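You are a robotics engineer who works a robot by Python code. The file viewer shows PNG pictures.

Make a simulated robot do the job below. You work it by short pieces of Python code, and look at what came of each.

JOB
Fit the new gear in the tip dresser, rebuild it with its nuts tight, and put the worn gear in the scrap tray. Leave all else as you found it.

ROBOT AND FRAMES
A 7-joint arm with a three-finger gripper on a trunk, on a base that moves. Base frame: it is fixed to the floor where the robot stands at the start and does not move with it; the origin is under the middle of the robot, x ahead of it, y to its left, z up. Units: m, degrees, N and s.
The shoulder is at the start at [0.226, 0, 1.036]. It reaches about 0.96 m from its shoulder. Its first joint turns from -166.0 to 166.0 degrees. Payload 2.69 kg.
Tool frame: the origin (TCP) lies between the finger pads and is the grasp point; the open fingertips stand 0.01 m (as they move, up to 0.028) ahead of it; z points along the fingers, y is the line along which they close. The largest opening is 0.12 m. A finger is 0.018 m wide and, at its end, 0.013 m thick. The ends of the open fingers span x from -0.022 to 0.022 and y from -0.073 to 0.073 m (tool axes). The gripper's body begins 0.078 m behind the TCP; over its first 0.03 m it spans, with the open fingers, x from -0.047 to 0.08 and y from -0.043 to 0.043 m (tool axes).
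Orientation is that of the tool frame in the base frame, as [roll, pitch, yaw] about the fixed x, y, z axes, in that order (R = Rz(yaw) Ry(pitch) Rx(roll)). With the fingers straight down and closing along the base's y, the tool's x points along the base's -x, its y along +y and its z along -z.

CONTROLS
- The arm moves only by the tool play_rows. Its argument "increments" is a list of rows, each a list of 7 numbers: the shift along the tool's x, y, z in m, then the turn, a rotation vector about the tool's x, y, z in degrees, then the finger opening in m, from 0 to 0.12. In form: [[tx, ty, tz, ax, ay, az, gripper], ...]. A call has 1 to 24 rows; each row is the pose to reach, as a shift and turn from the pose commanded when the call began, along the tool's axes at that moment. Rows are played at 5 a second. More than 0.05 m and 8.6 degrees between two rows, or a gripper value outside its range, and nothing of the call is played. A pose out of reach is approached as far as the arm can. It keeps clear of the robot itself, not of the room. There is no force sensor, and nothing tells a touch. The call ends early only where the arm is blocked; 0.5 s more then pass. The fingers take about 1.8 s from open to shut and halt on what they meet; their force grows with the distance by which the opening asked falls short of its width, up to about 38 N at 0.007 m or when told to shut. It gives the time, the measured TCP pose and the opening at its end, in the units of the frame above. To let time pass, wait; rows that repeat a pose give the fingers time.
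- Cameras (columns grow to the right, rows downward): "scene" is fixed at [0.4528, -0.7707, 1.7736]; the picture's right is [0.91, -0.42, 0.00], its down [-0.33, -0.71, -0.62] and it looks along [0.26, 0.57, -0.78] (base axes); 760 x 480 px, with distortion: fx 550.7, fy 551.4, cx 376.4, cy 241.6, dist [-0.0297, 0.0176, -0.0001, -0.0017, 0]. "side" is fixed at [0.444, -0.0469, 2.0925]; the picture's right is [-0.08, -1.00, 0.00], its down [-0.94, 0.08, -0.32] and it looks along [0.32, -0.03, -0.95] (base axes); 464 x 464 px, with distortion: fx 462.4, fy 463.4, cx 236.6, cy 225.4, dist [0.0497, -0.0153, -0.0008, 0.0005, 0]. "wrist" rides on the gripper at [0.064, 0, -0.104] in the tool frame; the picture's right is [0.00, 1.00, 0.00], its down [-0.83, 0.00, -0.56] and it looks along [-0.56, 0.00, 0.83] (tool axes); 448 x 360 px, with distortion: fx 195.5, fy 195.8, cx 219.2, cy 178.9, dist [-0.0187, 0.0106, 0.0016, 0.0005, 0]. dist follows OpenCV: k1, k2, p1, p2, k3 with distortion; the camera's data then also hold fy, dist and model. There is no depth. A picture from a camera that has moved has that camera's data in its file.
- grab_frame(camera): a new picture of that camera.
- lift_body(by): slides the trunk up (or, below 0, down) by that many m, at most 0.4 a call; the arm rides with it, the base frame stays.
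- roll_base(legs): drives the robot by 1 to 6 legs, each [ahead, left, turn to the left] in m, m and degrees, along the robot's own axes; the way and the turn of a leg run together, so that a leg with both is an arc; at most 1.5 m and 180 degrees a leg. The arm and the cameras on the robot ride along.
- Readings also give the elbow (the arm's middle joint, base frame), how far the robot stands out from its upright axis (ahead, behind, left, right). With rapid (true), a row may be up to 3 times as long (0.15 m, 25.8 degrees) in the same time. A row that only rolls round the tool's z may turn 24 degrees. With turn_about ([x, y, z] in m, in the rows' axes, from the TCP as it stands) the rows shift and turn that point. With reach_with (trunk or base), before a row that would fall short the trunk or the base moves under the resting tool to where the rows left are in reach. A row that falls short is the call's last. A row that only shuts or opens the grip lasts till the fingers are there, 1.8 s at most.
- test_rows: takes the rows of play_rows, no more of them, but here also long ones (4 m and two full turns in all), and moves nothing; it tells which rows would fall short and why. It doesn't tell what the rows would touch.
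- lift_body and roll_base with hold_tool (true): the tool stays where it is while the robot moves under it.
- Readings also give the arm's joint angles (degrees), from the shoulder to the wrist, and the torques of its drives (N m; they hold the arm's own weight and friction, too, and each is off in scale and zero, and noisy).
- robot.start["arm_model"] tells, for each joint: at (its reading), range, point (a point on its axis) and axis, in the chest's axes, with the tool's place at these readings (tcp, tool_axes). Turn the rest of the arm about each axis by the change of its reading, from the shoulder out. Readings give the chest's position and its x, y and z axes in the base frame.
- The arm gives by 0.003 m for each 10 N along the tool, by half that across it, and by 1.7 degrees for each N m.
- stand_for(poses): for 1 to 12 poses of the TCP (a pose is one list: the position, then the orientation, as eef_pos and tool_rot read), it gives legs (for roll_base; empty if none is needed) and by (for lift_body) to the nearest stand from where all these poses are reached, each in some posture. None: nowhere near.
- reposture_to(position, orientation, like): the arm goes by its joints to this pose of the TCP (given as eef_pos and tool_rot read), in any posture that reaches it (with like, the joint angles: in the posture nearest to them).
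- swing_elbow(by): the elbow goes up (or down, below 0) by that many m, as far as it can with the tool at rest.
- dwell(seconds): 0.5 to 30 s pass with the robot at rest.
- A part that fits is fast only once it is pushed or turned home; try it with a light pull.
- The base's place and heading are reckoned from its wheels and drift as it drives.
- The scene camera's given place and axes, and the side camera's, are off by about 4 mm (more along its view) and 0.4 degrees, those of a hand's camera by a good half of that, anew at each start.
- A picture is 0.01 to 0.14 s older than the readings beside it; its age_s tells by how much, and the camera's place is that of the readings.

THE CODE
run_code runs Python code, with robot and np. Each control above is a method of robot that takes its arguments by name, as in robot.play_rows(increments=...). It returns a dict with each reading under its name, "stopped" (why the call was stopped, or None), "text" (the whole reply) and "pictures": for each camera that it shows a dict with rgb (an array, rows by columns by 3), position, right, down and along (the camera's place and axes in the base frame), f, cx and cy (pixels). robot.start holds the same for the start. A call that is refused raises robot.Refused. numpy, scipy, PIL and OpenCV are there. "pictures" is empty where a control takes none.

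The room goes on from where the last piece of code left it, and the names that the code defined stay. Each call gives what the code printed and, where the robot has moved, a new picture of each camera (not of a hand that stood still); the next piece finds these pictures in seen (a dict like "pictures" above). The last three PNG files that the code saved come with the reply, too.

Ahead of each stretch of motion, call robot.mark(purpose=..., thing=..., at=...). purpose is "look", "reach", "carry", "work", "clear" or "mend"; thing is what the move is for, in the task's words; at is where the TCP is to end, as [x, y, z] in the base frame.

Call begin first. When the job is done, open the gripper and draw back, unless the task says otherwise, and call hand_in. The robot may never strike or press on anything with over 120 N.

Request:
begin()

```text
The code runs in /workdir/runs/start0.
clock: 0.0
eef_pos: [0.2928, -0.4251, 1.1129]
tool_rot: [179.9, 0.1, 179.9]
grip_width: 0.1199
joint angles: [26.3, 114.2, 62.5, 96.5, 60.7, 111.9, 45.4]
joint torques: [-0.21, 15.62, -8.39, -3.34, -0.06, -0.08, -0.12]
elbow: [0.4996, -0.1722, 1.2011]
trunk travel left (down, up): [-0.613, 0.0]
robot x, y, heading: [0.0004, 0.0016, 0.0]
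stands out: [0.572, 0.306, 0.306, 0.507]
chest position: [0.1261, 0.0, 1.0358]
chest axes: [[1.0, 0.0, 0.0], [0.0, 1.0, 0.0], [0.0, 0.0, 1.0]]
at 0 s; pictures: scene, wrist, side
```

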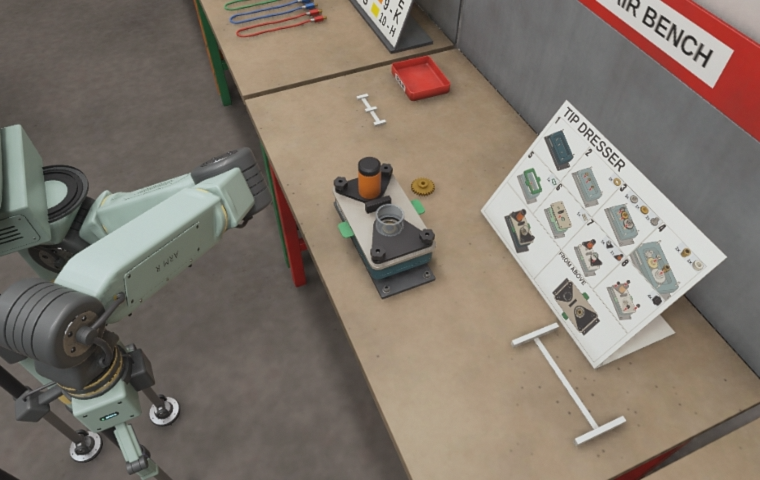

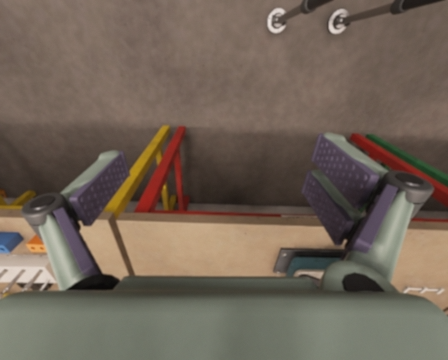

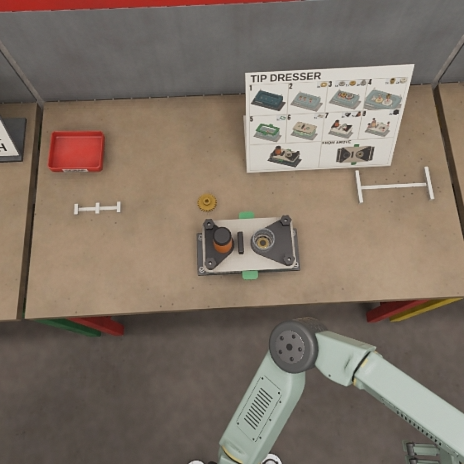

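```python
from PIL import Image
import cv2, json
print(robot.start.keys())
print({k:v for k,v in robot.start.items() if k not in ('pictures','text')})
P=robot.start['pictures']
for c in P:
    print(c,{k:v for k,v in P[c].items() if k!='rgb'}, P[c]['rgb'].shape)
def crop(img,x0,y0,x1,y1,s,name):
    im=Image.fromarray(img[y0:y1,x0:x1]).resize((int((x1-x0)*s),int((y1-y0)*s)),Image.BICUBIC); im.save(name)
crop(P['scene']['rgb'],470,90,740,380,4,'a.png')
crop(P['side']['rgb'],235,55,425,180,6,'b.png')
crop(P['scene']['rgb'],310,140,460,310,6,'c.png')
```

```text
dict_keys(['stopped', 'text', 'clock', 'eef_pos', 'tool_rot', 'grip_width', 'joint angles', 'joint torques', 'elbow', 'trunk travel left (down, up)', 'robot x, y, heading', 'stands out', 'chest position', 'chest axes', 'pictures', 'arm_model'])
{'stopped': None, 'clock': 0.0, 'eef_pos': [0.2928, -0.4251, 1.1129], 'tool_rot': [179.9, 0.1, 179.9], 'grip_width': 0.1199, 'joint angles': [26.3, 114.2, 62.5, 96.5, 60.7, 111.9, 45.4], 'joint torques': [-0.21, 15.62, -8.39, -3.34, -0.06, -0.08, -0.12], 'elbow': [0.4996, -0.1722, 1.2011], 'trunk travel left (down, up)': [-0.613, 0.0], 'robot x, y, heading': [0.0004, 0.0016, 0.0], 'stands out': [0.572, 0.306, 0.306, 0.507], 'chest position': [0.1261, 0.0, 1.0358], 'chest axes': [[1.0, 0.0, 0.0], [0.0, 1.0, 0.0], [0.0, 0.0, 1.0]], 'arm_model': {'at': [26.31, 114.19, 62.47, 96.49, 60.66, 111.88, 45.4], 'range': [[-164.0, 164.0], [-66.0, 124.0], [-147.0, 147.0], [2.0, 147.0], [-164.0, 164.0], [-115.0, 115.0], [-172.0, 172.0]], 'point': [[0.1, 0.0, 0.1], [0.1, 0.0, 0.0], [0.1883, -0.0437, 0.0442], [0.3745, -0.1706, 0.1624], [0.3259, -0.2638, 0.2213], [0.1664, -0.4255, 0.3126], [0.1664, -0.4255, 0.2426]], 'axis': [[0.0, 0.0, -1.0], [-0.4432, -0.8964, 0.0], [0.8177, -0.4043, 0.4097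], [0.1208, -0.5754, -0.8089], [-0.6516, -0.6608, 0.3727], [0.712, -0.7021, 0.0], [0.0, 0.0, -1.0]], 'slides': [False, False, False, False, False, False, False], 'tcp': [0.1664, -0.4255, 0.0772], 'tool_axes': [[-1.0, 0.0, 0.0], [0.0, 1.0, 0.0], [0.0, 0.0, -1.0]]}}
scene {'position': array([ 0.4528, -0.7707,  1.7736]), 'right': array([ 0.9064, -0.4225,  0.    ]), 'down': array([-0.3302, -0.7083, -0.6239]), 'along': array([ 0.2636,  0.5655, -0.7815]), 'f': 550.7, 'cx': 376.4, 'cy': 241.6, 'fy': 551.4, 'dist': array([-0.0297,  0.0176, -0.0001, -0.0017,  0.    ]), 'model': 'radial', 'age_s': 0.098} (480, 760, 3)
wrist {'position': array([ 0.2299, -0.4259,  1.2176]), 'right': array([-0.0038,  1.    ,  0.    ]), 'down': array([0.8319, 0.0031, 0.5549]), 'along': array([ 0.5549,  0.0022, -0.8319]), 'f': 195.5, 'cx': 219.2, 'cy': 178.9, 'fy': 195.8, 'dist': array([-0.0187,  0.0106,  0.0016,  0.0005,  0.    ]), 'model': 'radial', 'age_s': 0.035} (360, 448, 3)
side {'position': array([ 0.444 , -0.0469,  2.0925]), 'right': array([-0.0847, -0.9964,  0.    ]), 'down': array([-0.945 ,  0.0803, -0.317 ]), 'along': array([ 0.3159, -0.0269, -0.9484]), 'f': 462.4, 'cx': 236.6, 'cy': 225.4, 'fy': 463.4, 'dist': array([ 0.0497, -0.0153, -0.0008,  0.0005,  0.    ]), 'model': 'radial', 'age_s': 0.101} (464, 464, 3)
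at 0 s; pictures: a.png, b.png, c.png
```

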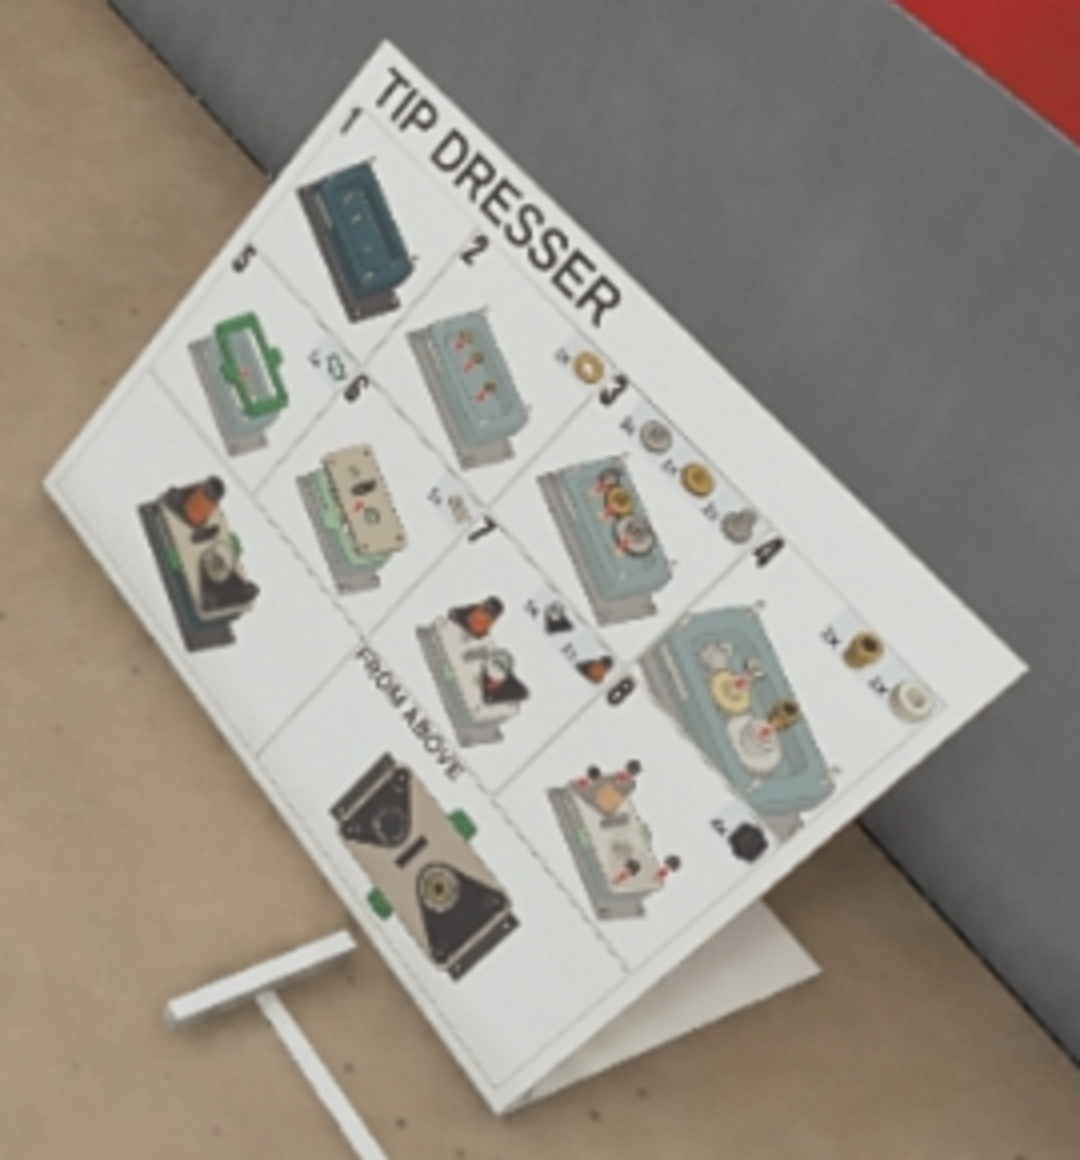

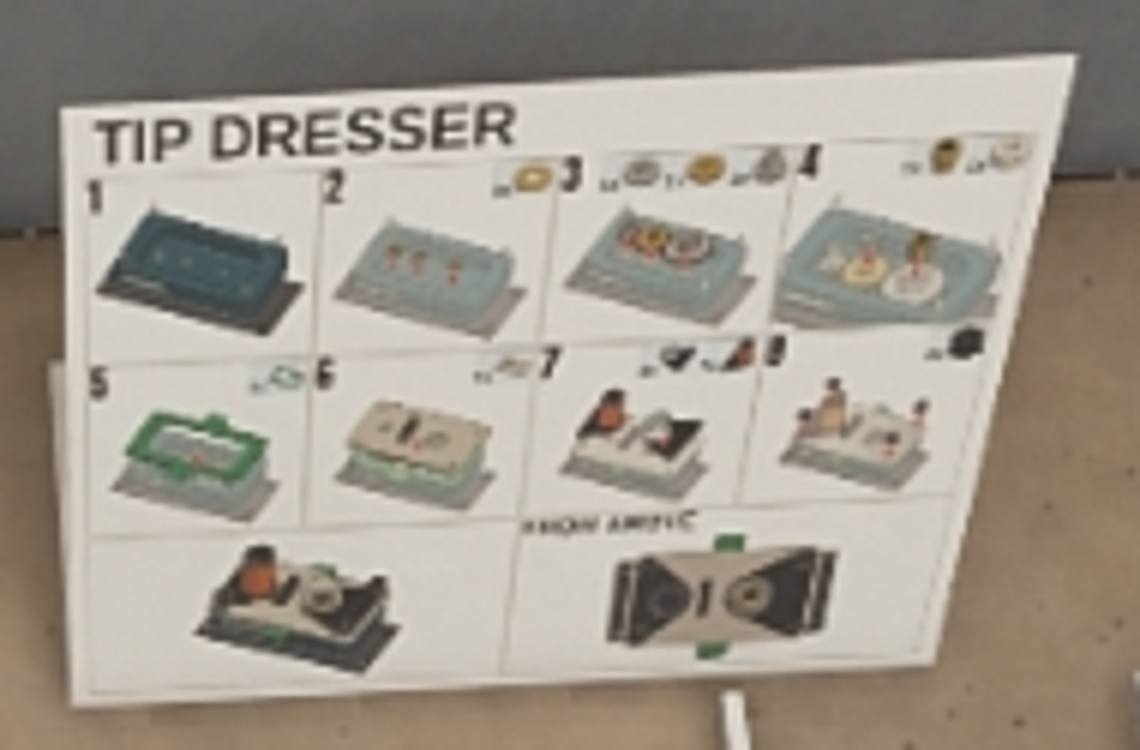

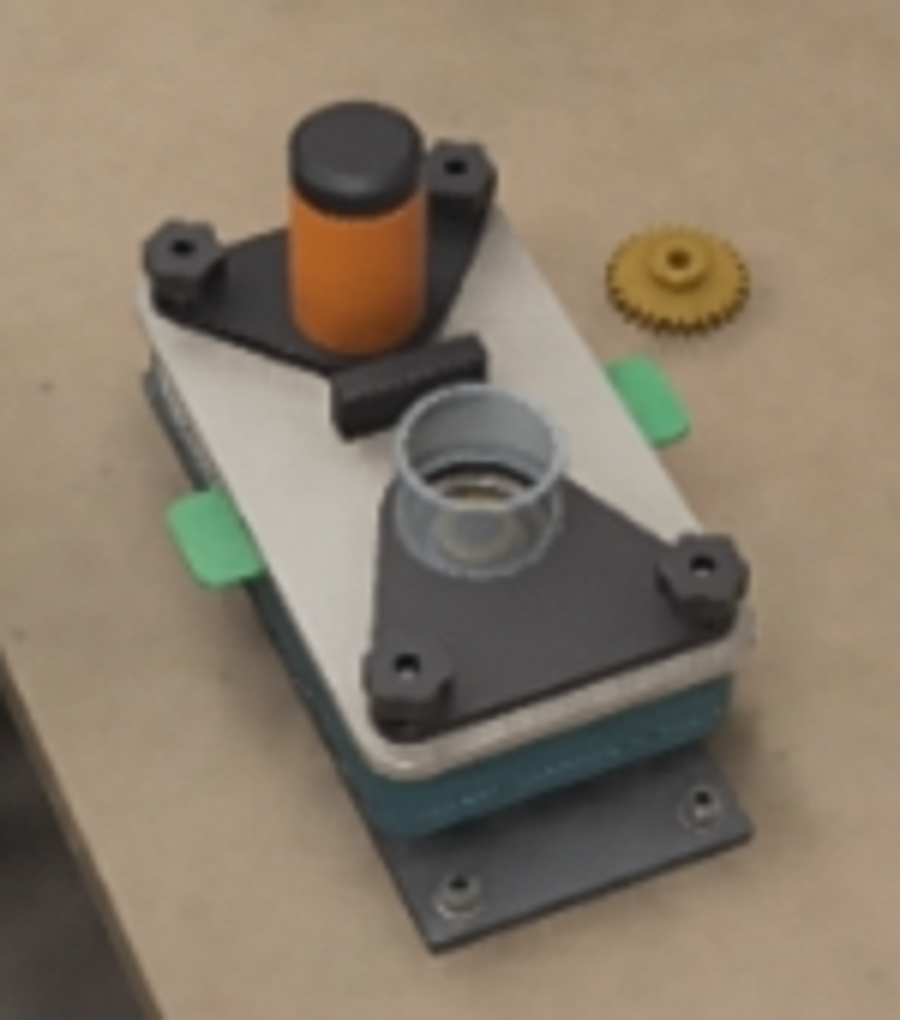

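```python
def avg(cam,n=8):
    fr=[robot.grab_frame(camera=cam)['pictures'][cam] for i in range(n)]
    d=dict(fr[-1]); d['rgb']=np.clip(np.mean([f['rgb'].astype(float) for f in fr],0)+.5,0,255).astype(np.uint8); return d
S0=avg('scene',12); D0=avg('side',12)
def crop(img,x0,y0,x1,y1,s,name):
    im=Image.fromarray(img[y0:y1,x0:x1]).resize((int((x1-x0)*s),int((y1-y0)*s)),Image.LANCZOS); im.save(name)
crop(D0['rgb'],180,185,320,290,8,'a.png')
crop(D0['rgb'],0,80,464,330,3,'b.png')
crop(S0['rgb'],320,40,470,140,7,'c.png')
print(robot.grab_frame(camera='side')['clock'] if 'clock' in robot.grab_frame(camera='side') else None)
```

```text
None
at 0 s; pictures: a.png, b.png, c.png
```

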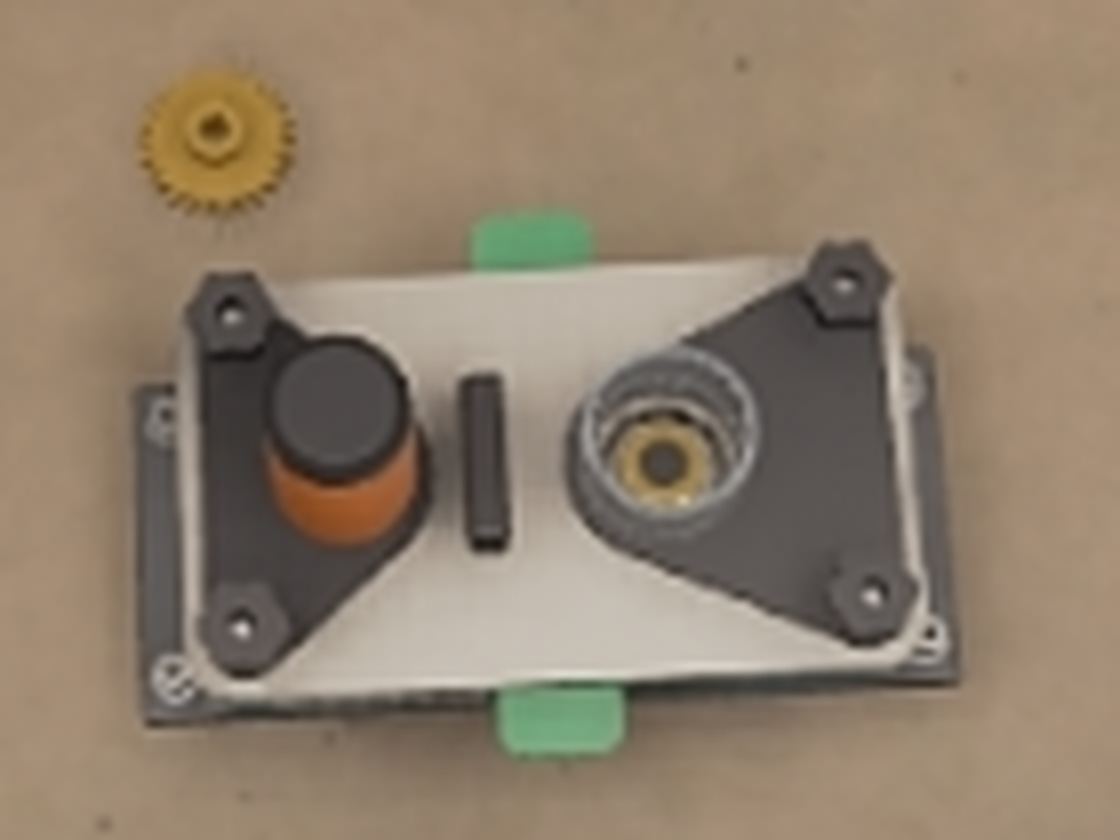

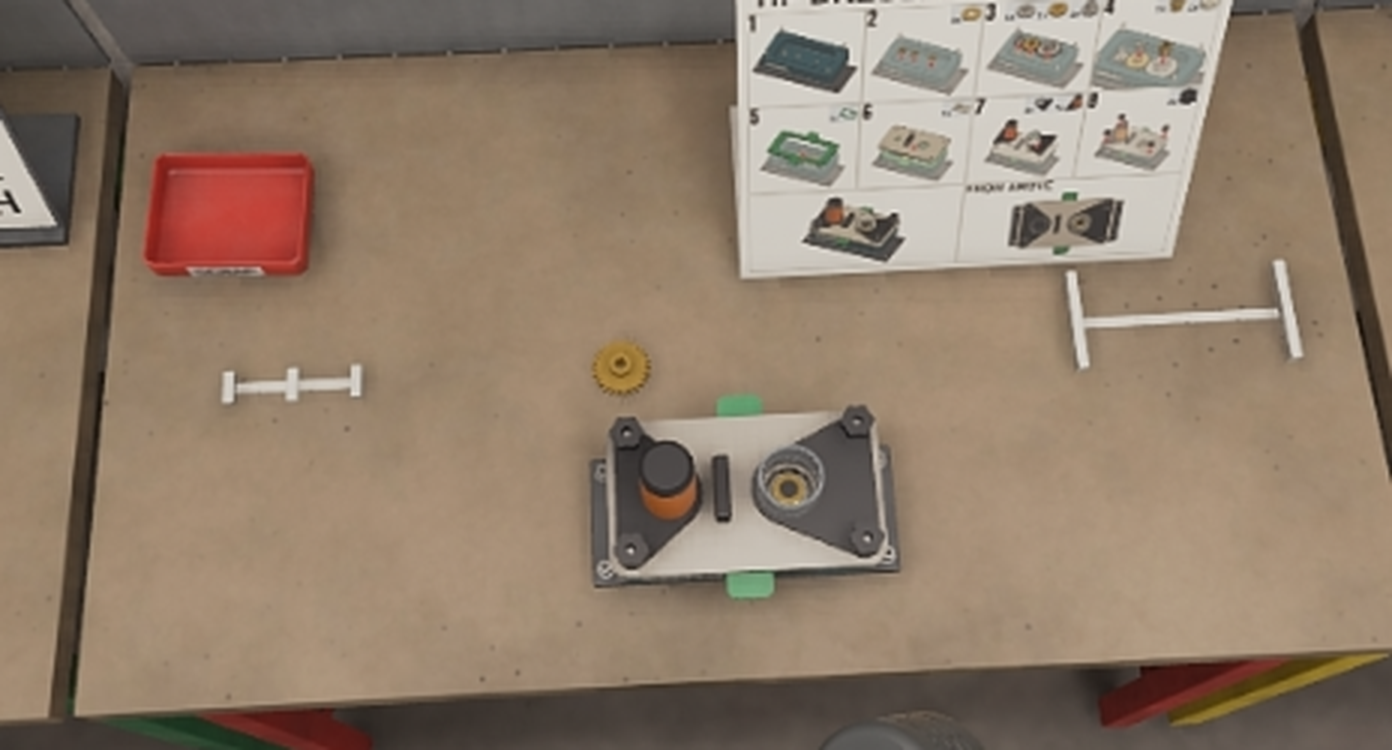

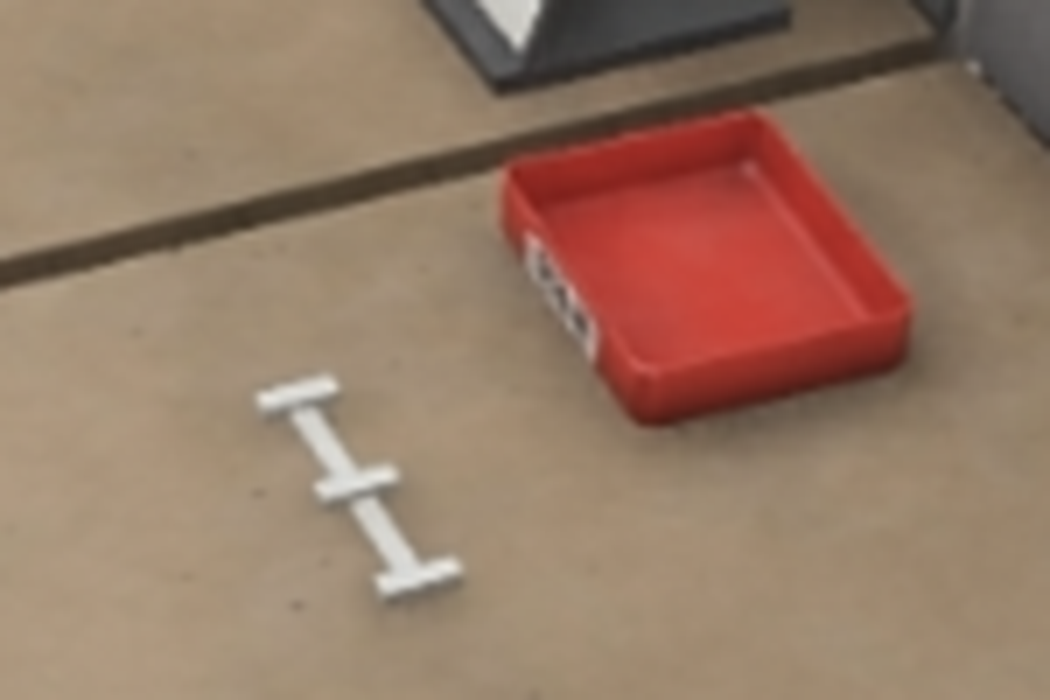

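```python
from scipy.spatial.transform import Rotation as Rot
from scipy.optimize import least_squares
np.set_printoptions(precision=4,suppress=True,linewidth=160)
def Kof(c): return np.array([[c['f'],0,c['cx']],[0,c['fy'],c['cy']],[0,0,1.]])
def Rof(c):
    R=np.array([c['right'],c['down'],c['along']],float); U,_,V=np.linalg.svd(R); return U@V
def ray(c,uv):
    n=cv2.undistortPoints(np.array([[uv]],float),Kof(c),np.array(c['dist'],float))[0,0]
    d=Rof(c).T@np.array([n[0],n[1],1]); return np.array(c['position'],float),d/np.linalg.norm(d)
def proj(c,X):
    X=np.atleast_2d(np.array(X,float)); Y=(X-c['position'])@Rof(c).T
    x=Y[:,0]/Y[:,2]; y=Y[:,1]/Y[:,2]; k1,k2,p1,p2,k3=c['dist']; r2=x*x+y*y; f=1+k1*r2+k2*r2*r2+k3*r2**3
    xd=x*f+2*p1*x*y+p2*(r2+2*x*x); yd=y*f+p1*(r2+2*y*y)+2*p2*x*y
    return np.c_[c['f']*xd+c['cx'],c['fy']*yd+c['cy']]
def onz(c,uv,z):
    o,d=ray(c,uv); return o+d*(z-o[2])/d[2]
def tri(*obs):
    A=np.zeros((3,3));b=np.zeros(3);rs=[]
    for c,uv in obs:
        o,d=ray(c,uv);M=np.eye(3)-np.outer(d,d);A+=M;b+=M@o;rs.append((M,o))
    X=np.linalg.solve(A,b); return X,max(np.linalg.norm(M@(X-o)) for M,o in rs)
def cp(x0,y0,s): return lambda u,v:(x0+(u+.5)/s-.5,y0+(v+.5)/s-.5)
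sc=cp(310,140,6); sd=cp(180,185,8); sd2=cp(0,80,3); sc2=cp(320,40,7)
pts={'nutFL':(sc(456,166),sd(231,315)),'nutNL':(sc(183,246),sd(241,627)),'nutFR':(sc(703,565),sd(844,284)),'nutNR':(sc(406,664),sd(871,595)),
'gear':(sc(679,259),sd(215,127)),'motor':(sc(356,148),sd(340,402)),'guard':(sc(481,443),sd(671,424)),
'baseNR':(sc(435,948),sd(958,683)),'baseFR':(sc(752,832),sd(932,345)),'scrNR':(sc(459,884),sd(929,636)),
'handleN':(sc(340,385),sd(488,535)),'handleF':(sc(480,340),sd(481,377)),
'tabN':(sc(205,540),sd(562,725)),'tabF':(sc(655,400),sd(532,238)),
'r1L':(sc2(298,391),sd2(228,386)),'r1M':(sc2(357,481),sd2(292,383)),'r1R':(sc2(419,574),sd2(356,380)),
'r2LF':((556,325),sd2(1071,272)),'r2LN':((513,342),sd2(1083,364)),'r2RF':((624,418),sd2(1279,262)),'r2RN':((577,440),sd2(1297,354)),
'trayFL':(sc2(757,112),sd2(158,156)),'trayNR':(sc2(643,370),sd2(305,265)),'trayFR':(sc2(910,300),sd2(312,156)),
'boardBL':((482,211),sd2(742,277)),'boardBR':((595,368),sd2(1172,256)),'boardTL':((566.5,100),(245.3,72.5)),'boardTR':((727,257),(414.5,64)),
'tableNL':((244,98),sd2(76,714))}
for k,(a,b) in pts.items():
    X,e=tri((S0,a),(D0,b)); print(k,X,round(e,4))
```

```text
nutFL [ 0.831  -0.0067  0.9591] 0.0006
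nutNL [ 0.7278 -0.0031  0.9596] 0.0003
nutFR [ 0.8239 -0.2051  0.9599] 0.0011
nutNR [ 0.7207 -0.2014  0.9602] 0.0008
gear [ 0.9314 -0.0021  0.8668] 0.0024
motor [ 0.779  -0.0398  1.0177] 0.0019
guard [ 0.7756 -0.1429  0.9781] 0.0017
baseNR [ 0.7127 -0.241   0.8589] 0.0006
baseFR [ 0.83   -0.2464  0.8625] 0.0028
scrNR [ 0.7261 -0.2309  0.8743] 0.0007
handleN [ 0.7514 -0.0831  0.957 ] 0.0006
handleF [ 0.8029 -0.0854  0.9583] 0.0011
tabN [ 0.6939 -0.1022  0.9266] 0.0016
tabF [ 0.8607 -0.1078  0.924 ] 0.0015
r1L [0.9434 0.3691 0.8559] 0.0017
r1M [0.9413 0.3094 0.8557] 0.0019
r1R [0.9389 0.2491 0.8566] 0.002
r2LF [ 0.9851 -0.4408  0.8679] 0.004
r2LN [ 0.8903 -0.4364  0.8687] 0.0037
r2RF [ 0.9773 -0.6382  0.8723] 0.0027
r2RN [ 0.8818 -0.6342  0.874 ] 0.0029
trayFL [1.1805 0.4348 0.8768] 0.003
trayNR [1.05   0.2896 0.8851] 0.0007
trayFR [1.1629 0.2824 0.8884] 0.0021
boardBL [ 1.0161 -0.126   0.8545] 0.0017
boardBR [ 0.9965 -0.5419  0.8638] 0.0027
boardTL [ 1.1641 -0.1292  1.1133] 0.0032
boardTR [ 1.1458 -0.547   1.1182] 0.0037
tableNL [0.6482 0.4908 0.858 ] 0.0007
at 0 s; pictures: none, as the robot has not moved
```

```python
AM=robot.start['arm_model']
q0=np.array(AM['at']); PT=np.array(AM['point']); AX=np.array(AM['axis']); AX/=np.linalg.norm(AX,axis=1)[:,None]; RG=np.array(AM['range'])
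def fk(q,chest):
    R=np.eye(3);t=np.zeros(3);ps=[]
    for i in range(7):
        ps.append(R@PT[i]+t+chest)
        Ri=Rot.from_rotvec(AX[i]*np.radians(q[i]-q0[i])).as_matrix()
        t=R@(PT[i]-Ri@PT[i])+t; R=R@Ri
    return R@np.array(AM['tcp'])+t+chest, R@np.array(AM['tool_axes']).T, ps
def Rdown(yaw): # yaw 0 = start orientation; positive = counter-clockwise from above
    return Rot.from_euler('z',yaw,degrees=True).as_matrix()@np.diag([-1.,1,-1])
def ik(p,R,chest,qi,ez=None):
    def f(q):
        a,B,ps=fk(q,chest); r=list((a-p)*100)+list(Rot.from_matrix(B@R.T).as_rotvec()*30)+list((q-qi)*1e-4)
        if ez is not None: r.append((ps[3][2]-ez)*1)
        return r
    s=least_squares(f,np.clip(qi,RG[:,0]+.1,RG[:,1]-.1),bounds=(RG[:,0],RG[:,1])); a,B,ps=fk(s.x,chest)
    return s.x,np.linalg.norm(a-p),ps[3]
for adv,lf in [(0.2,0.03),(0.24,0.03)]:
    ch=np.array([0.1261+adv,lf,1.0358]);print(adv,lf)
    for n,p in dict(NR=(.721,-.201,.953),FR=(.824,-.205,.953),NL=(.728,-.003,.953),FL=(.831,-.007,.953),NLup=(.728,-.003,1.08),gear=(.931,0,.865),tray=(1.09,.335,.87),rest1=(.94,.31,.87),rest2=(.935,-.535,.9),parkR=(.75,-.4,.87),parkL=(.75,.2,.87)).items():
        q,e,el=ik(np.array(p),Rdown(0),ch,q0,1.2); print(n,q.round(0),round(e,4),el.round(2))
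crop(S0['rgb'],0,270,230,480,4,'a.png')
crop(P['wrist']['rgb'],0,0,448,360,2.5,'b.png')
print(robot.stand_for(poses=[[.721,-.201,.953,180,0,180],[.728,-.003,.953,180,0,180],[1.09,.335,.87,180,0,180],[.935,-.535,.9,180,0,180]]))
```

```text
0.2 0.03
NR [-30. 116.  78. 123.  62.  86.  85.] 0.0 [0.72 0.16 1.2 ]
FR [-27. 117.  86. 107.  63.  86. 100.] 0.0 [0.73 0.14 1.2 ]
NL [-70. 115.  70. 135.  59.  85. 112.] 0.0 [0.57 0.32 1.2 ]
FL [-59. 116.  81. 117.  63.  86. 121.] 0.0 [0.62 0.29 1.2 ]
NLup [-65. 114.  53. 122.  49. 105. 110.] 0.0 [0.59 0.31 1.2 ]
gear [-46. 119. 105. 102.  64.  71. 132.] 0.0 [0.67 0.24 1.2 ]
tray [-49.  96.  89.  52.  90.  90. 172.] 0.0361 [0.69 0.28 1.07]
rest1 [-68. 113. 107.  82.  64.  78. 172.] 0.0 [0.58 0.33 1.17]
rest2 [ 42.  97.  87.  11.  92.  94. 126.] 0.027 [ 0.67 -0.24  1.08]
parkR [  9. 119. 108.  94.  61.  72.  87.] 0.0 [ 0.74 -0.05  1.2 ]
parkL [-95. 117.  91. 129.  69.  73. 149.] 0.0 [0.44 0.35 1.2 ]
0.24 0.03
NR [-29. 116.  74. 129.  61.  85.  79.] 0.0 [0.76 0.16 1.2 ]
FR [-28. 116.  83. 113.  63.  86.  94.] 0.0 [0.76 0.15 1.2 ]
NL [-74. 115.  65. 141.  56.  85. 109.] 0.0 [0.59 0.33 1.2 ]
FL [-63. 116.  77. 125.  62.  86. 117.] 0.0 [0.64 0.3  1.2 ]
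NLup [-68. 113.  48. 127.  45. 105. 106.] 0.0 [0.61 0.32 1.2 ]
gear [-51. 118. 101. 110.  66.  72. 127.] 0.0 [0.7  0.26 1.2 ]
tray [-54.  95.  87.  58.  90.  93. 172.] 0.0233 [0.7  0.3  1.07]
rest1 [-73. 119. 110.  91.  60.  72. 172.] 0.0 [0.59 0.33 1.2 ]
rest2 [ 45.  98.  90.  11.  89.  96. 124.] 0.0109 [ 0.69 -0.25  1.08]
parkR [  9. 119. 105.  99.  63.  72.  80.] 0.0 [ 0.78 -0.05  1.2 ]
parkL [-102.  117.   88.  135.   69.   73.  149.] 0.0 [0.44 0.35 1.2 ]
{'stopped': None, 'text': 'legs: [[0.375, -0.075, 0.0]]\nby: -0.1', 'legs': [[0.375, -0.075, 0.0]], 'by': -0.1, 'pictures': {}}
at 0 s; pictures: scene, wrist, side, a.png, b.png
```

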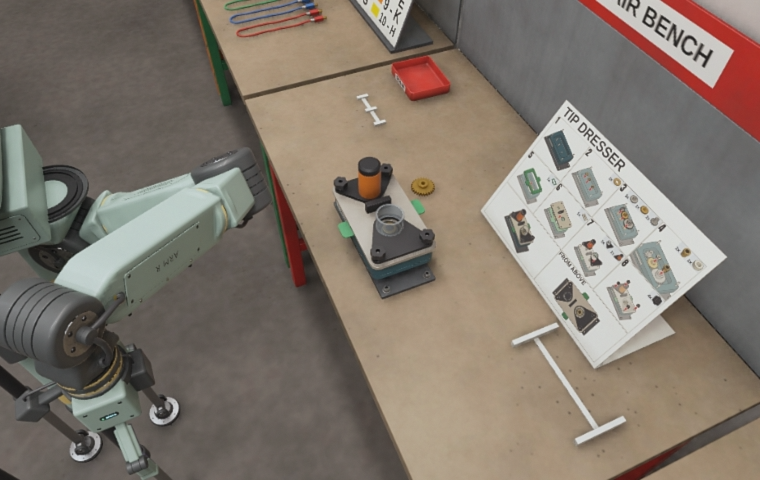

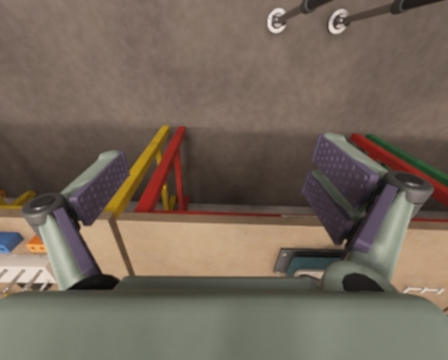

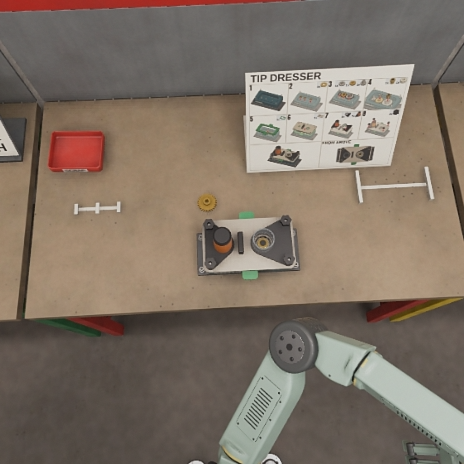

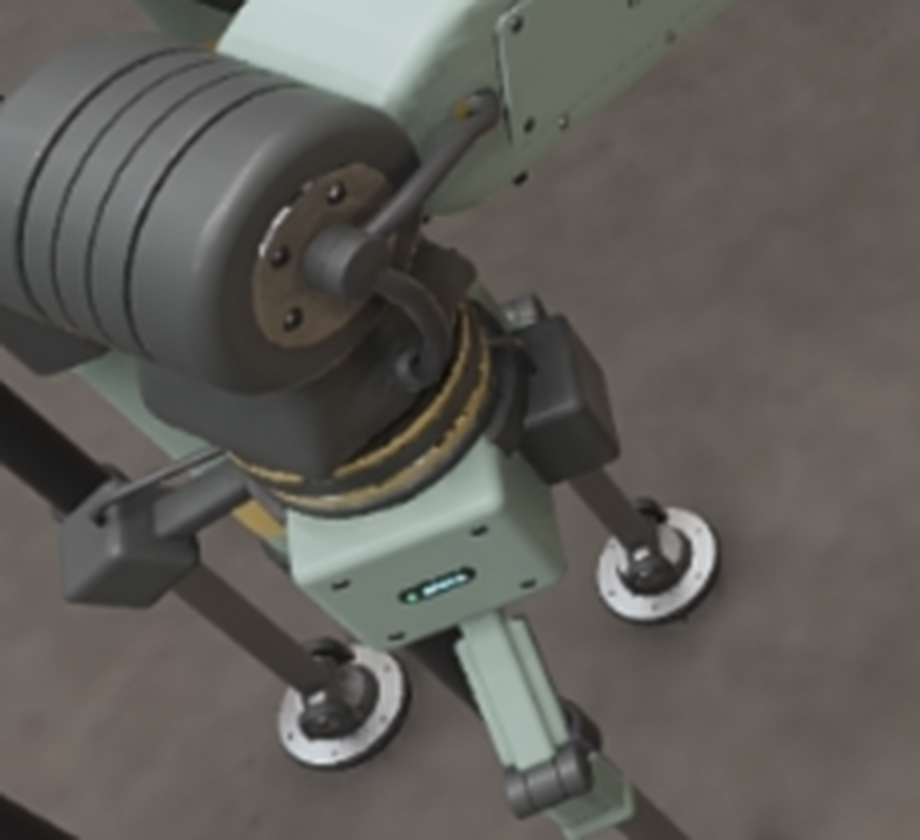

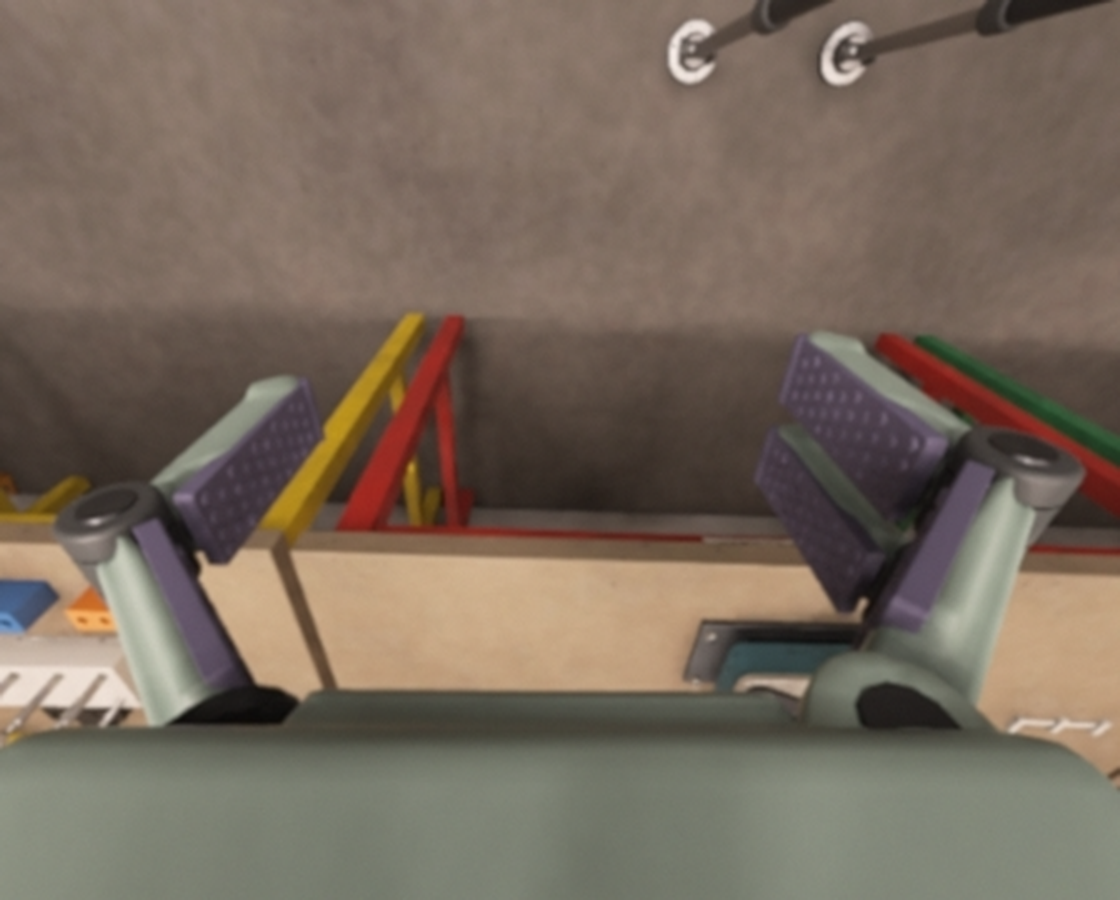

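```python
from scipy.spatial.transform import Slerp
def RofE(e): return Rot.from_euler('xyz',e,degrees=True).as_matrix()
last=robot.start
cmd=[np.array(last['eef_pos']),RofE(last['tool_rot']),0.12]
def rel(p,R,g,base=None):
    b=base or cmd
    return [float(x) for x in list(b[1].T@(np.array(p)-b[0]))+list(np.degrees(Rot.from_matrix(b[1].T@R).as_rotvec()))+[g]]
def test(poses,off=(0,0,0)):
    return robot.test_rows(increments=[rel(np.array(p)-off,Rdown(y),0.04) for p,y in poses])['text']
off=np.array([0.23,0.04,0])
print(test([((.70,-.25,1.08),0),((.721,-.201,.973),0),((.728,-.003,.973),0),((.728,-.003,.973),-50),((.728,-.003,.973),50),((.728,-.003,.973),150),((.728,-.003,.973),250),((.728,-.003,.973),150),((.728,-.003,1.08),90),((.931,0,.89),90),((1.09,.335,.91),90)],off))
print(test([((.70,-.25,1.08),0),((.721,-.201,.973),0),((.721,-.201,.973),-70),((.721,-.201,.973),-100)],off))
```

```text
would fall short: row 7, 8 (row 7: joint 6, 7 at its end (1 is at the shoulder); short by 0.001 m and 28.0 degrees; another posture of the arm reaches the last pose; with reach_with the robot looks for a place from which the rows are in reach)
every row is in reach
at 0 s; pictures: scene, wrist, side
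```

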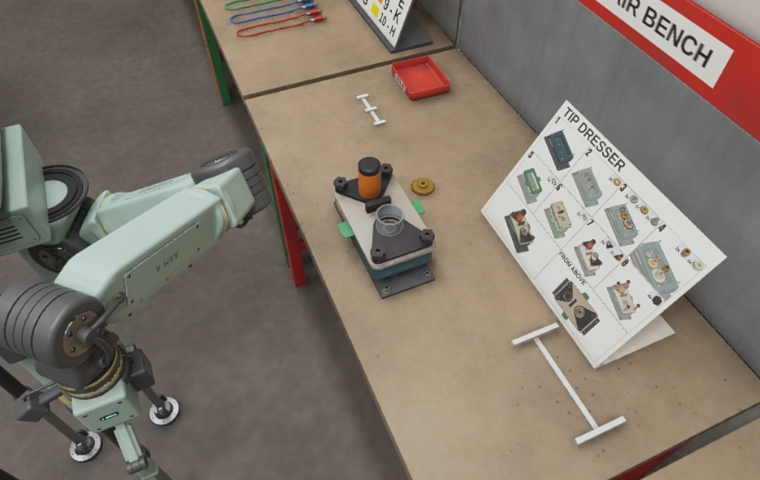

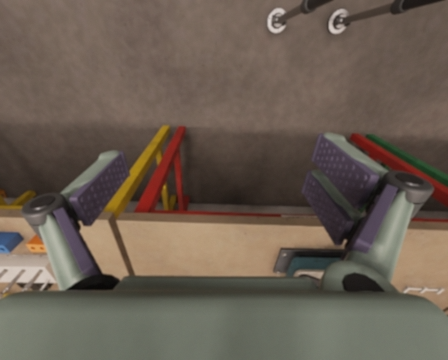

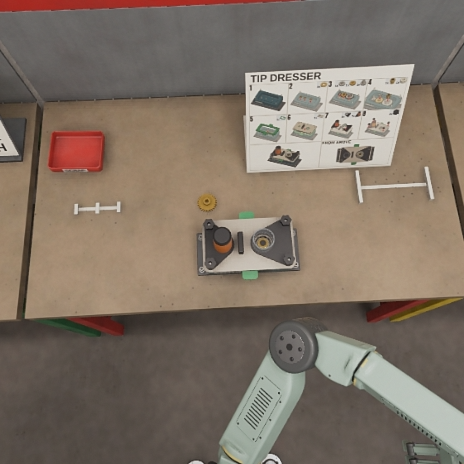

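```python
LOG=[]
def show(r):
    print('t',r['clock'],'pos',r['eef_pos'],'rot',r['tool_rot'],'g',r['grip_width'],'stop',r['stopped'])
    print('  q',r['joint angles'],'tau',r['joint torques'])
robot.mark(purpose='reach',thing='tip dresser nuts',at=[0.523,-0.385,1.113])
last=robot.roll_base(legs=[[0.23,0.04,0.0]])
print(last['text'])
```

```text
clock: 2.0
eef_pos: [0.5185, -0.386, 1.1124]
tool_rot: [179.9, 0.1, 179.8]
grip_width: 0.1199
joint angles: [26.3, 114.2, 62.5, 96.5, 60.7, 111.9, 45.4]
joint torques: [-0.58, 15.99, -9.08, -3.28, -0.07, -0.03, -0.09]
elbow: [0.7286, -0.1312, 1.1976]
trunk travel left (down, up): [-0.613, 0.0]
robot x, y, heading: [0.2256, 0.0375, -0.2]
stands out: [0.572, 0.306, 0.306, 0.507]
chest position: [0.3539, 0.0395, 1.0357]
chest axes: [[1.0, -0.0012, -0.0002], [0.0012, 1.0, -0.0001], [0.0002, 0.0001, 1.0]]
at 2 s; pictures: scene, wrist, side
```

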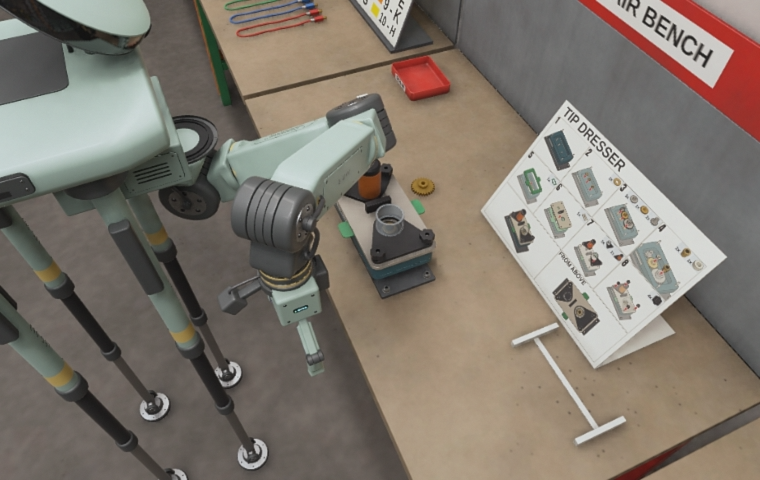

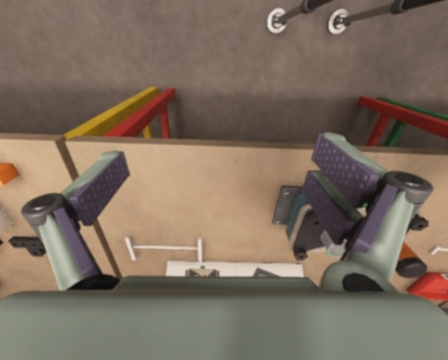

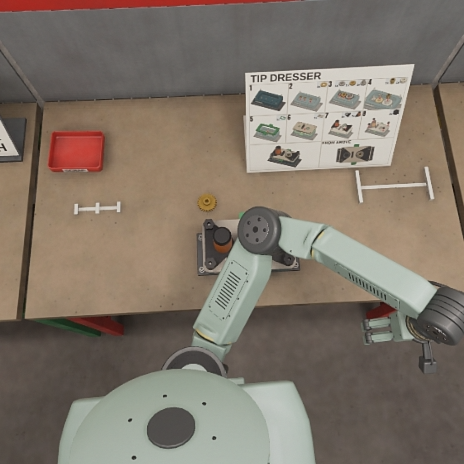

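```python
cmd=[np.array(last['eef_pos']),RofE(last['tool_rot']),0.12]
cyaw=-0.15
VIEWS={}
def snap(name,n=6):
    d=avg('wrist',n); d['cmd']=(cmd[0].copy(),cmd[1].copy(),cmd[2]); d['meas']=(np.array(last['eef_pos']),RofE(last['tool_rot']),last['grip_width']); VIEWS[name]=d; return d
def yaw_of(R): return np.degrees(np.arctan2(-R[0,1],R[1,1]))
def play(poses,**kw):
    """poses: list of (p,yaw,g) absolute, tool straight down"""
    global last,cmd,cyaw
    for i in range(0,len(poses),24):
        ch=poses[i:i+24]
        rows=[rel(p,Rdown(y),float(np.clip(g,0,.12))) for p,y,g in ch]
        r=robot.play_rows(increments=rows,**kw); last=r
        cmd=[np.array(ch[-1][0],float),Rdown(ch[-1][1]),ch[-1][2]]; cyaw=ch[-1][1]
        LOG.append((cmd[0].copy(),cyaw,cmd[2],{k:v for k,v in r.items() if k!='pictures'}))
        if r['stopped']: print('STOPPED',r['stopped'],r['text']); raise RuntimeError('stopped')
    return r
def seg(a,b,v=0.045,w=8.2,n=None):
    pa,ya,ga=a; pb,yb,gb=b; pa=np.array(pa,float); pb=np.array(pb,float)
    n=n or max(1,int(np.ceil(max(np.linalg.norm(pb-pa)/v,abs(yb-ya)/w)-1e-9)))
    return [(pa+(pb-pa)*k/n,ya+(yb-ya)*k/n,ga+(gb-ga)*k/n) for k in range(1,n+1)]
def cur(): return (cmd[0].copy(),cyaw,cmd[2])
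def path(*wps):
    out=[];a=cur()
    for w in wps:
        kw=w[3] if len(w)>3 else {}
        out+=seg(a,w[:3],**kw); a=w[:3]
    return out
def st(r=None):
    r=r or last
    R=RofE(r['tool_rot']); e=np.degrees(Rot.from_matrix(R@cmd[1].T).as_rotvec())
    print('t',r['clock'],'pos',r['eef_pos'],'err mm',((np.array(r['eef_pos'])-cmd[0])*1000).round(1),'yaw',round(cyaw,1),'rot err',e.round(1),'g',r['grip_width'],'q7',r['joint angles'][6],'tau',r['joint torques'])
snap('v0')
robot.mark(purpose='reach',thing='near right nut',at=[0.721,-0.201,0.973])
play(path(((0.735,-0.19,1.07),-30,0.05,dict(v=0.04))))
st(); print(last['joint angles'],last['chest position'])
d=snap('v1'); crop(d['rgb'],0,0,448,300,3,'a.png')
```

```text
t 4.2 pos [0.7347, -0.1873, 1.0673] err mm [-0.3  2.7 -2.7] yaw -30.0 rot err [0.1 0.  0.1] g 0.0498 q7 108.9 tau [0.31, 14.96, -8.06, -3.91, 0.12, 0.15, -0.15]
[-24.1, 109.6, 58.8, 114.2, 57.7, 108.0, 108.9] [0.3542, 0.0395, 1.0362]
at 4 s; pictures: scene, wrist, side, a.png
```

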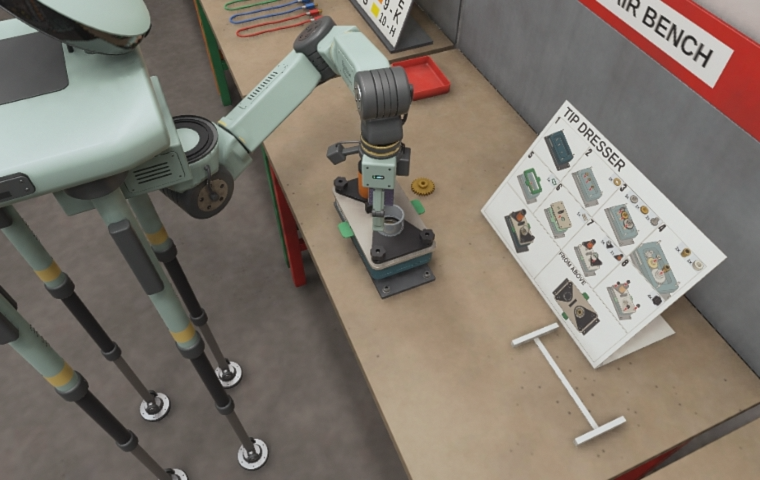

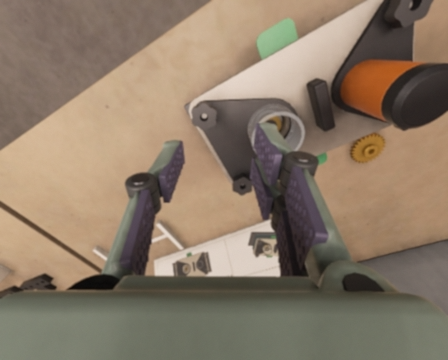

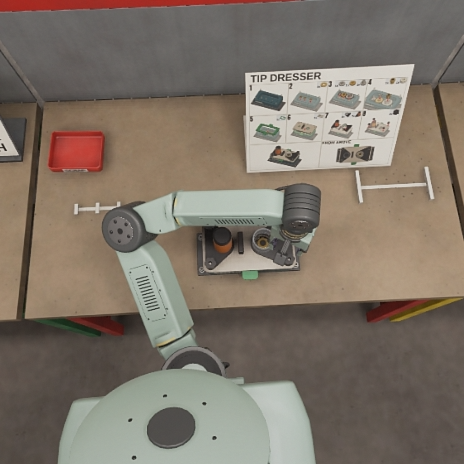

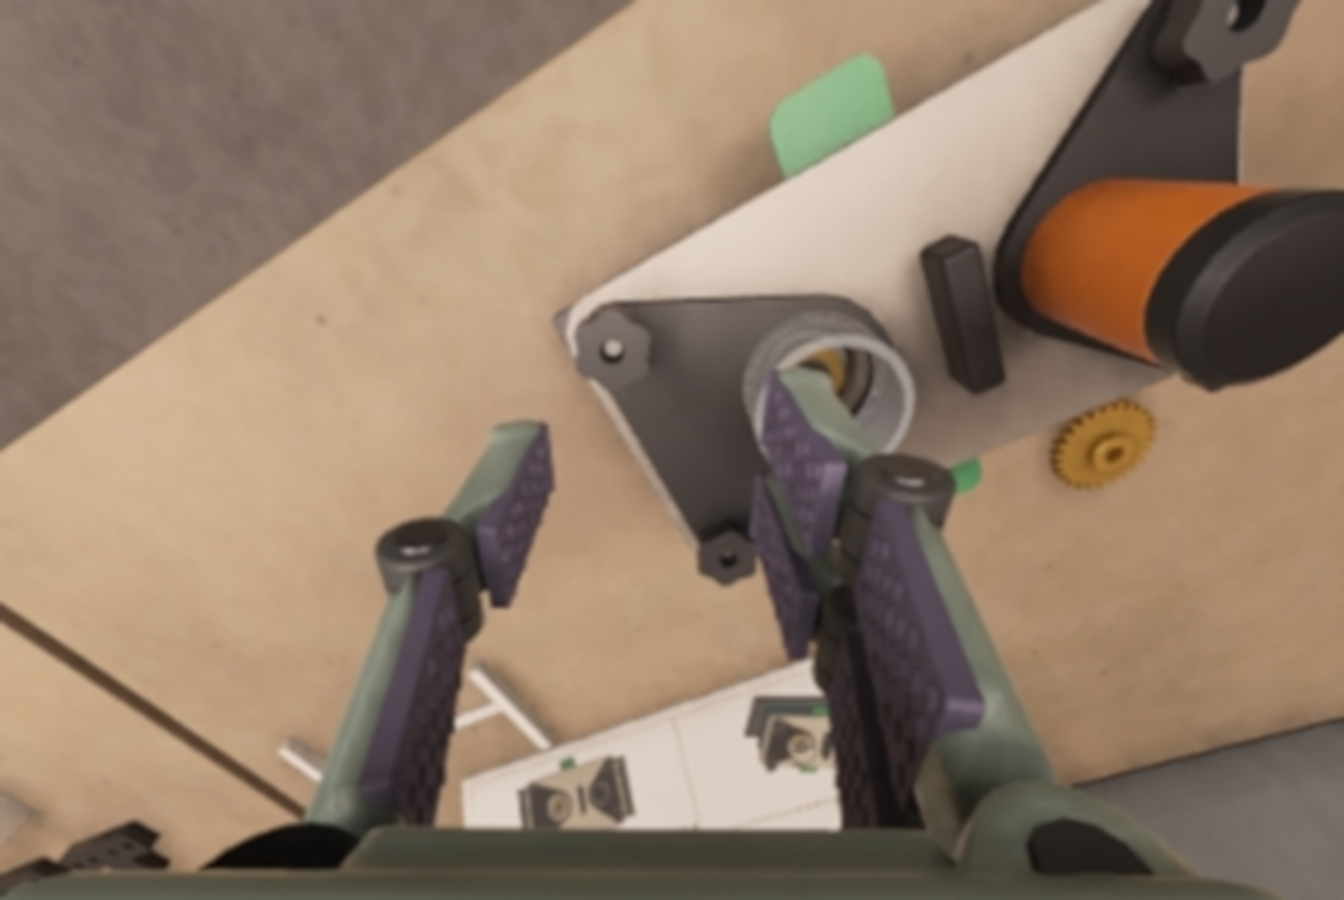

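```python
def toolcam(d):
    c=dict(d); p,R,_=d['meas']
    c['position']=R.T@(np.array(d['position'])-p)
    for k in('right','down','along'): c[k]=R.T@np.array(d[k])
    return c
tc=toolcam(VIEWS['v1']); print(tc['position'],tc['right'],tc['down'],tc['along'])
tc0=toolcam(VIEWS['v0']); print(tc0['position'],tc0['right'],tc0['down'],tc0['along'])
def ony(c,uv,y):
    o,d=ray(c,uv); return o+d*(y-o[1])/d[1]
def onx(c,uv,x):
    o,d=ray(c,uv); return o+d*(x-o[0])/d[0]
w=cp(0,0,3)
for n,uv,y in [('s tip+x',(547,424),-.025),('s tip-x',(553,485),-.025),('s base+x',(492,530),-.025),('s base-x',(506,604),-.025),('d1 tip+x',(772,372),.025),('d1 tip-x',(762,440),.025),('d2 tip+x',(757,478),.025),('d2 tip-x',(751,525),.025),('d1 base+x',(828,465),.025),('d2 base -x',(793,654),.025)]:
    print(n,ony(tc,w(*uv),y))
for n,uv,x in [('knuckle s out',(377,555),.011),('knuckle s ctr',(420,548),.011),('knuckle d ctr',(905,480),.024),('knuckle d out',(953,487),.024),('link s out',(310,815),.008),('link d out',(1057,782),.021),('pivot d',(1090,848),.026),('tip d out',(828,378),.018),('tip s out',(495,428),.005)]:
    print(n,onx(tc,w(*uv),x))
d=VIEWS['v1']
for n,uv in dict(NR=(613,349),FR=(727,559),NL=(1243,14)).items():
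    print(n,onz(d,w(*uv),0.96),onz(d,w(*uv),0.955))
print('gear',onz(d,w(1113,453),0.867))
def ortho(c,ctr,half,z,res=0.0002):
    n=int(2*half/res); a=(np.arange(n)-n/2+.5)*res
    # image up = +x, image left = +y
    X=np.stack([np.repeat((ctr[0]-a)[:,None],n,1),np.repeat((ctr[1]-a)[None,:],n,0),np.full((n,n),z)],-1).reshape(-1,3)
    uv=proj(c,X).reshape(n,n,2).astype(np.float32)
    return cv2.remap(c['rgb'],uv[...,0],uv[...,1],cv2.INTER_CUBIC)
def grid(im,half,res=0.0002,step=0.005):
    im=im.copy(); n=im.shape[0]
    k=int(half/step)
    for i in range(-k,k+1):
        for j in range(-k,k+1):
            u=int(round(n/2-.5+i*step/res)); v=int(round(n/2-.5+j*step/res))
            cv2.circle(im,(u,v),2 if i==0 and j==0 else 1,(255,0,0) if i==0 or j==0 else (0,255,255),-1)
    return im
def gain(im,g=0.6): return (255*(im/255.)**g).astype(np.uint8)
c=onz(d,w(613,349),0.96)
Image.fromarray(np.hstack([grid(gain(ortho(d,c,.03,.96,.0001)),.03,.0001),grid(gain(ortho(D0,(.7207,-.2014),.03,.96,.0001)),.03,.0001)])).save('a.png')
crop(gain(S0['rgb']),360,220,445,285,12,'b.png')
crop(seen['scene']['rgb'],320,110,430,240,8,'c.png')
```

```text
[ 0.0617  0.0014 -0.1033] [0.0041 0.9999 0.0031] [-0.8327  0.0052 -0.5537] [-0.5537 -0.0003  0.8327]
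[ 0.0612  0.001  -0.1053] [0.0063 1.     0.0032] [-0.8326  0.0071 -0.5539] [-0.5539  0.0009  0.8326]
s tip+x [ 0.0077 -0.025   0.0258]
s tip-x [-0.0082 -0.025   0.0253]
s base+x [ 0.0113 -0.025  -0.0256]
s base-x [-0.0041 -0.025  -0.0253]
d1 tip+x [0.0227 0.025  0.0184]
d1 tip-x [0.0059 0.025  0.0213]
d2 tip+x [-0.0045  0.025   0.0224]
d2 tip-x [-0.0187  0.025   0.0237]
d1 base+x [ 0.0249  0.025  -0.0294]
d2 base -x [-0.012  0.025 -0.029]
knuckle s out [ 0.011  -0.0407 -0.0321]
knuckle s ctr [ 0.011  -0.0349 -0.0302]
knuckle d ctr [ 0.024   0.0351 -0.032 ]
knuckle d out [ 0.024   0.0409 -0.0339]
link s out [ 0.008  -0.0323 -0.0712]
link d out [ 0.021   0.0324 -0.076 ]
pivot d [ 0.026   0.0281 -0.0838]
tip d out [0.018  0.0401 0.029 ]
tip s out [ 0.005  -0.0386  0.0297]
NR [ 0.7251 -0.1992  0.96  ] [ 0.7261 -0.2002  0.955 ]
FR [ 0.8278 -0.2042  0.96  ] [ 0.8313 -0.2054  0.955 ]
NL [ 0.7333 -0.0033  0.96  ] [0.7345 0.0003 0.955 ]
gear [ 0.9339 -0.0017  0.867 ]
at 4 s; pictures: a.png, b.png, c.png
```

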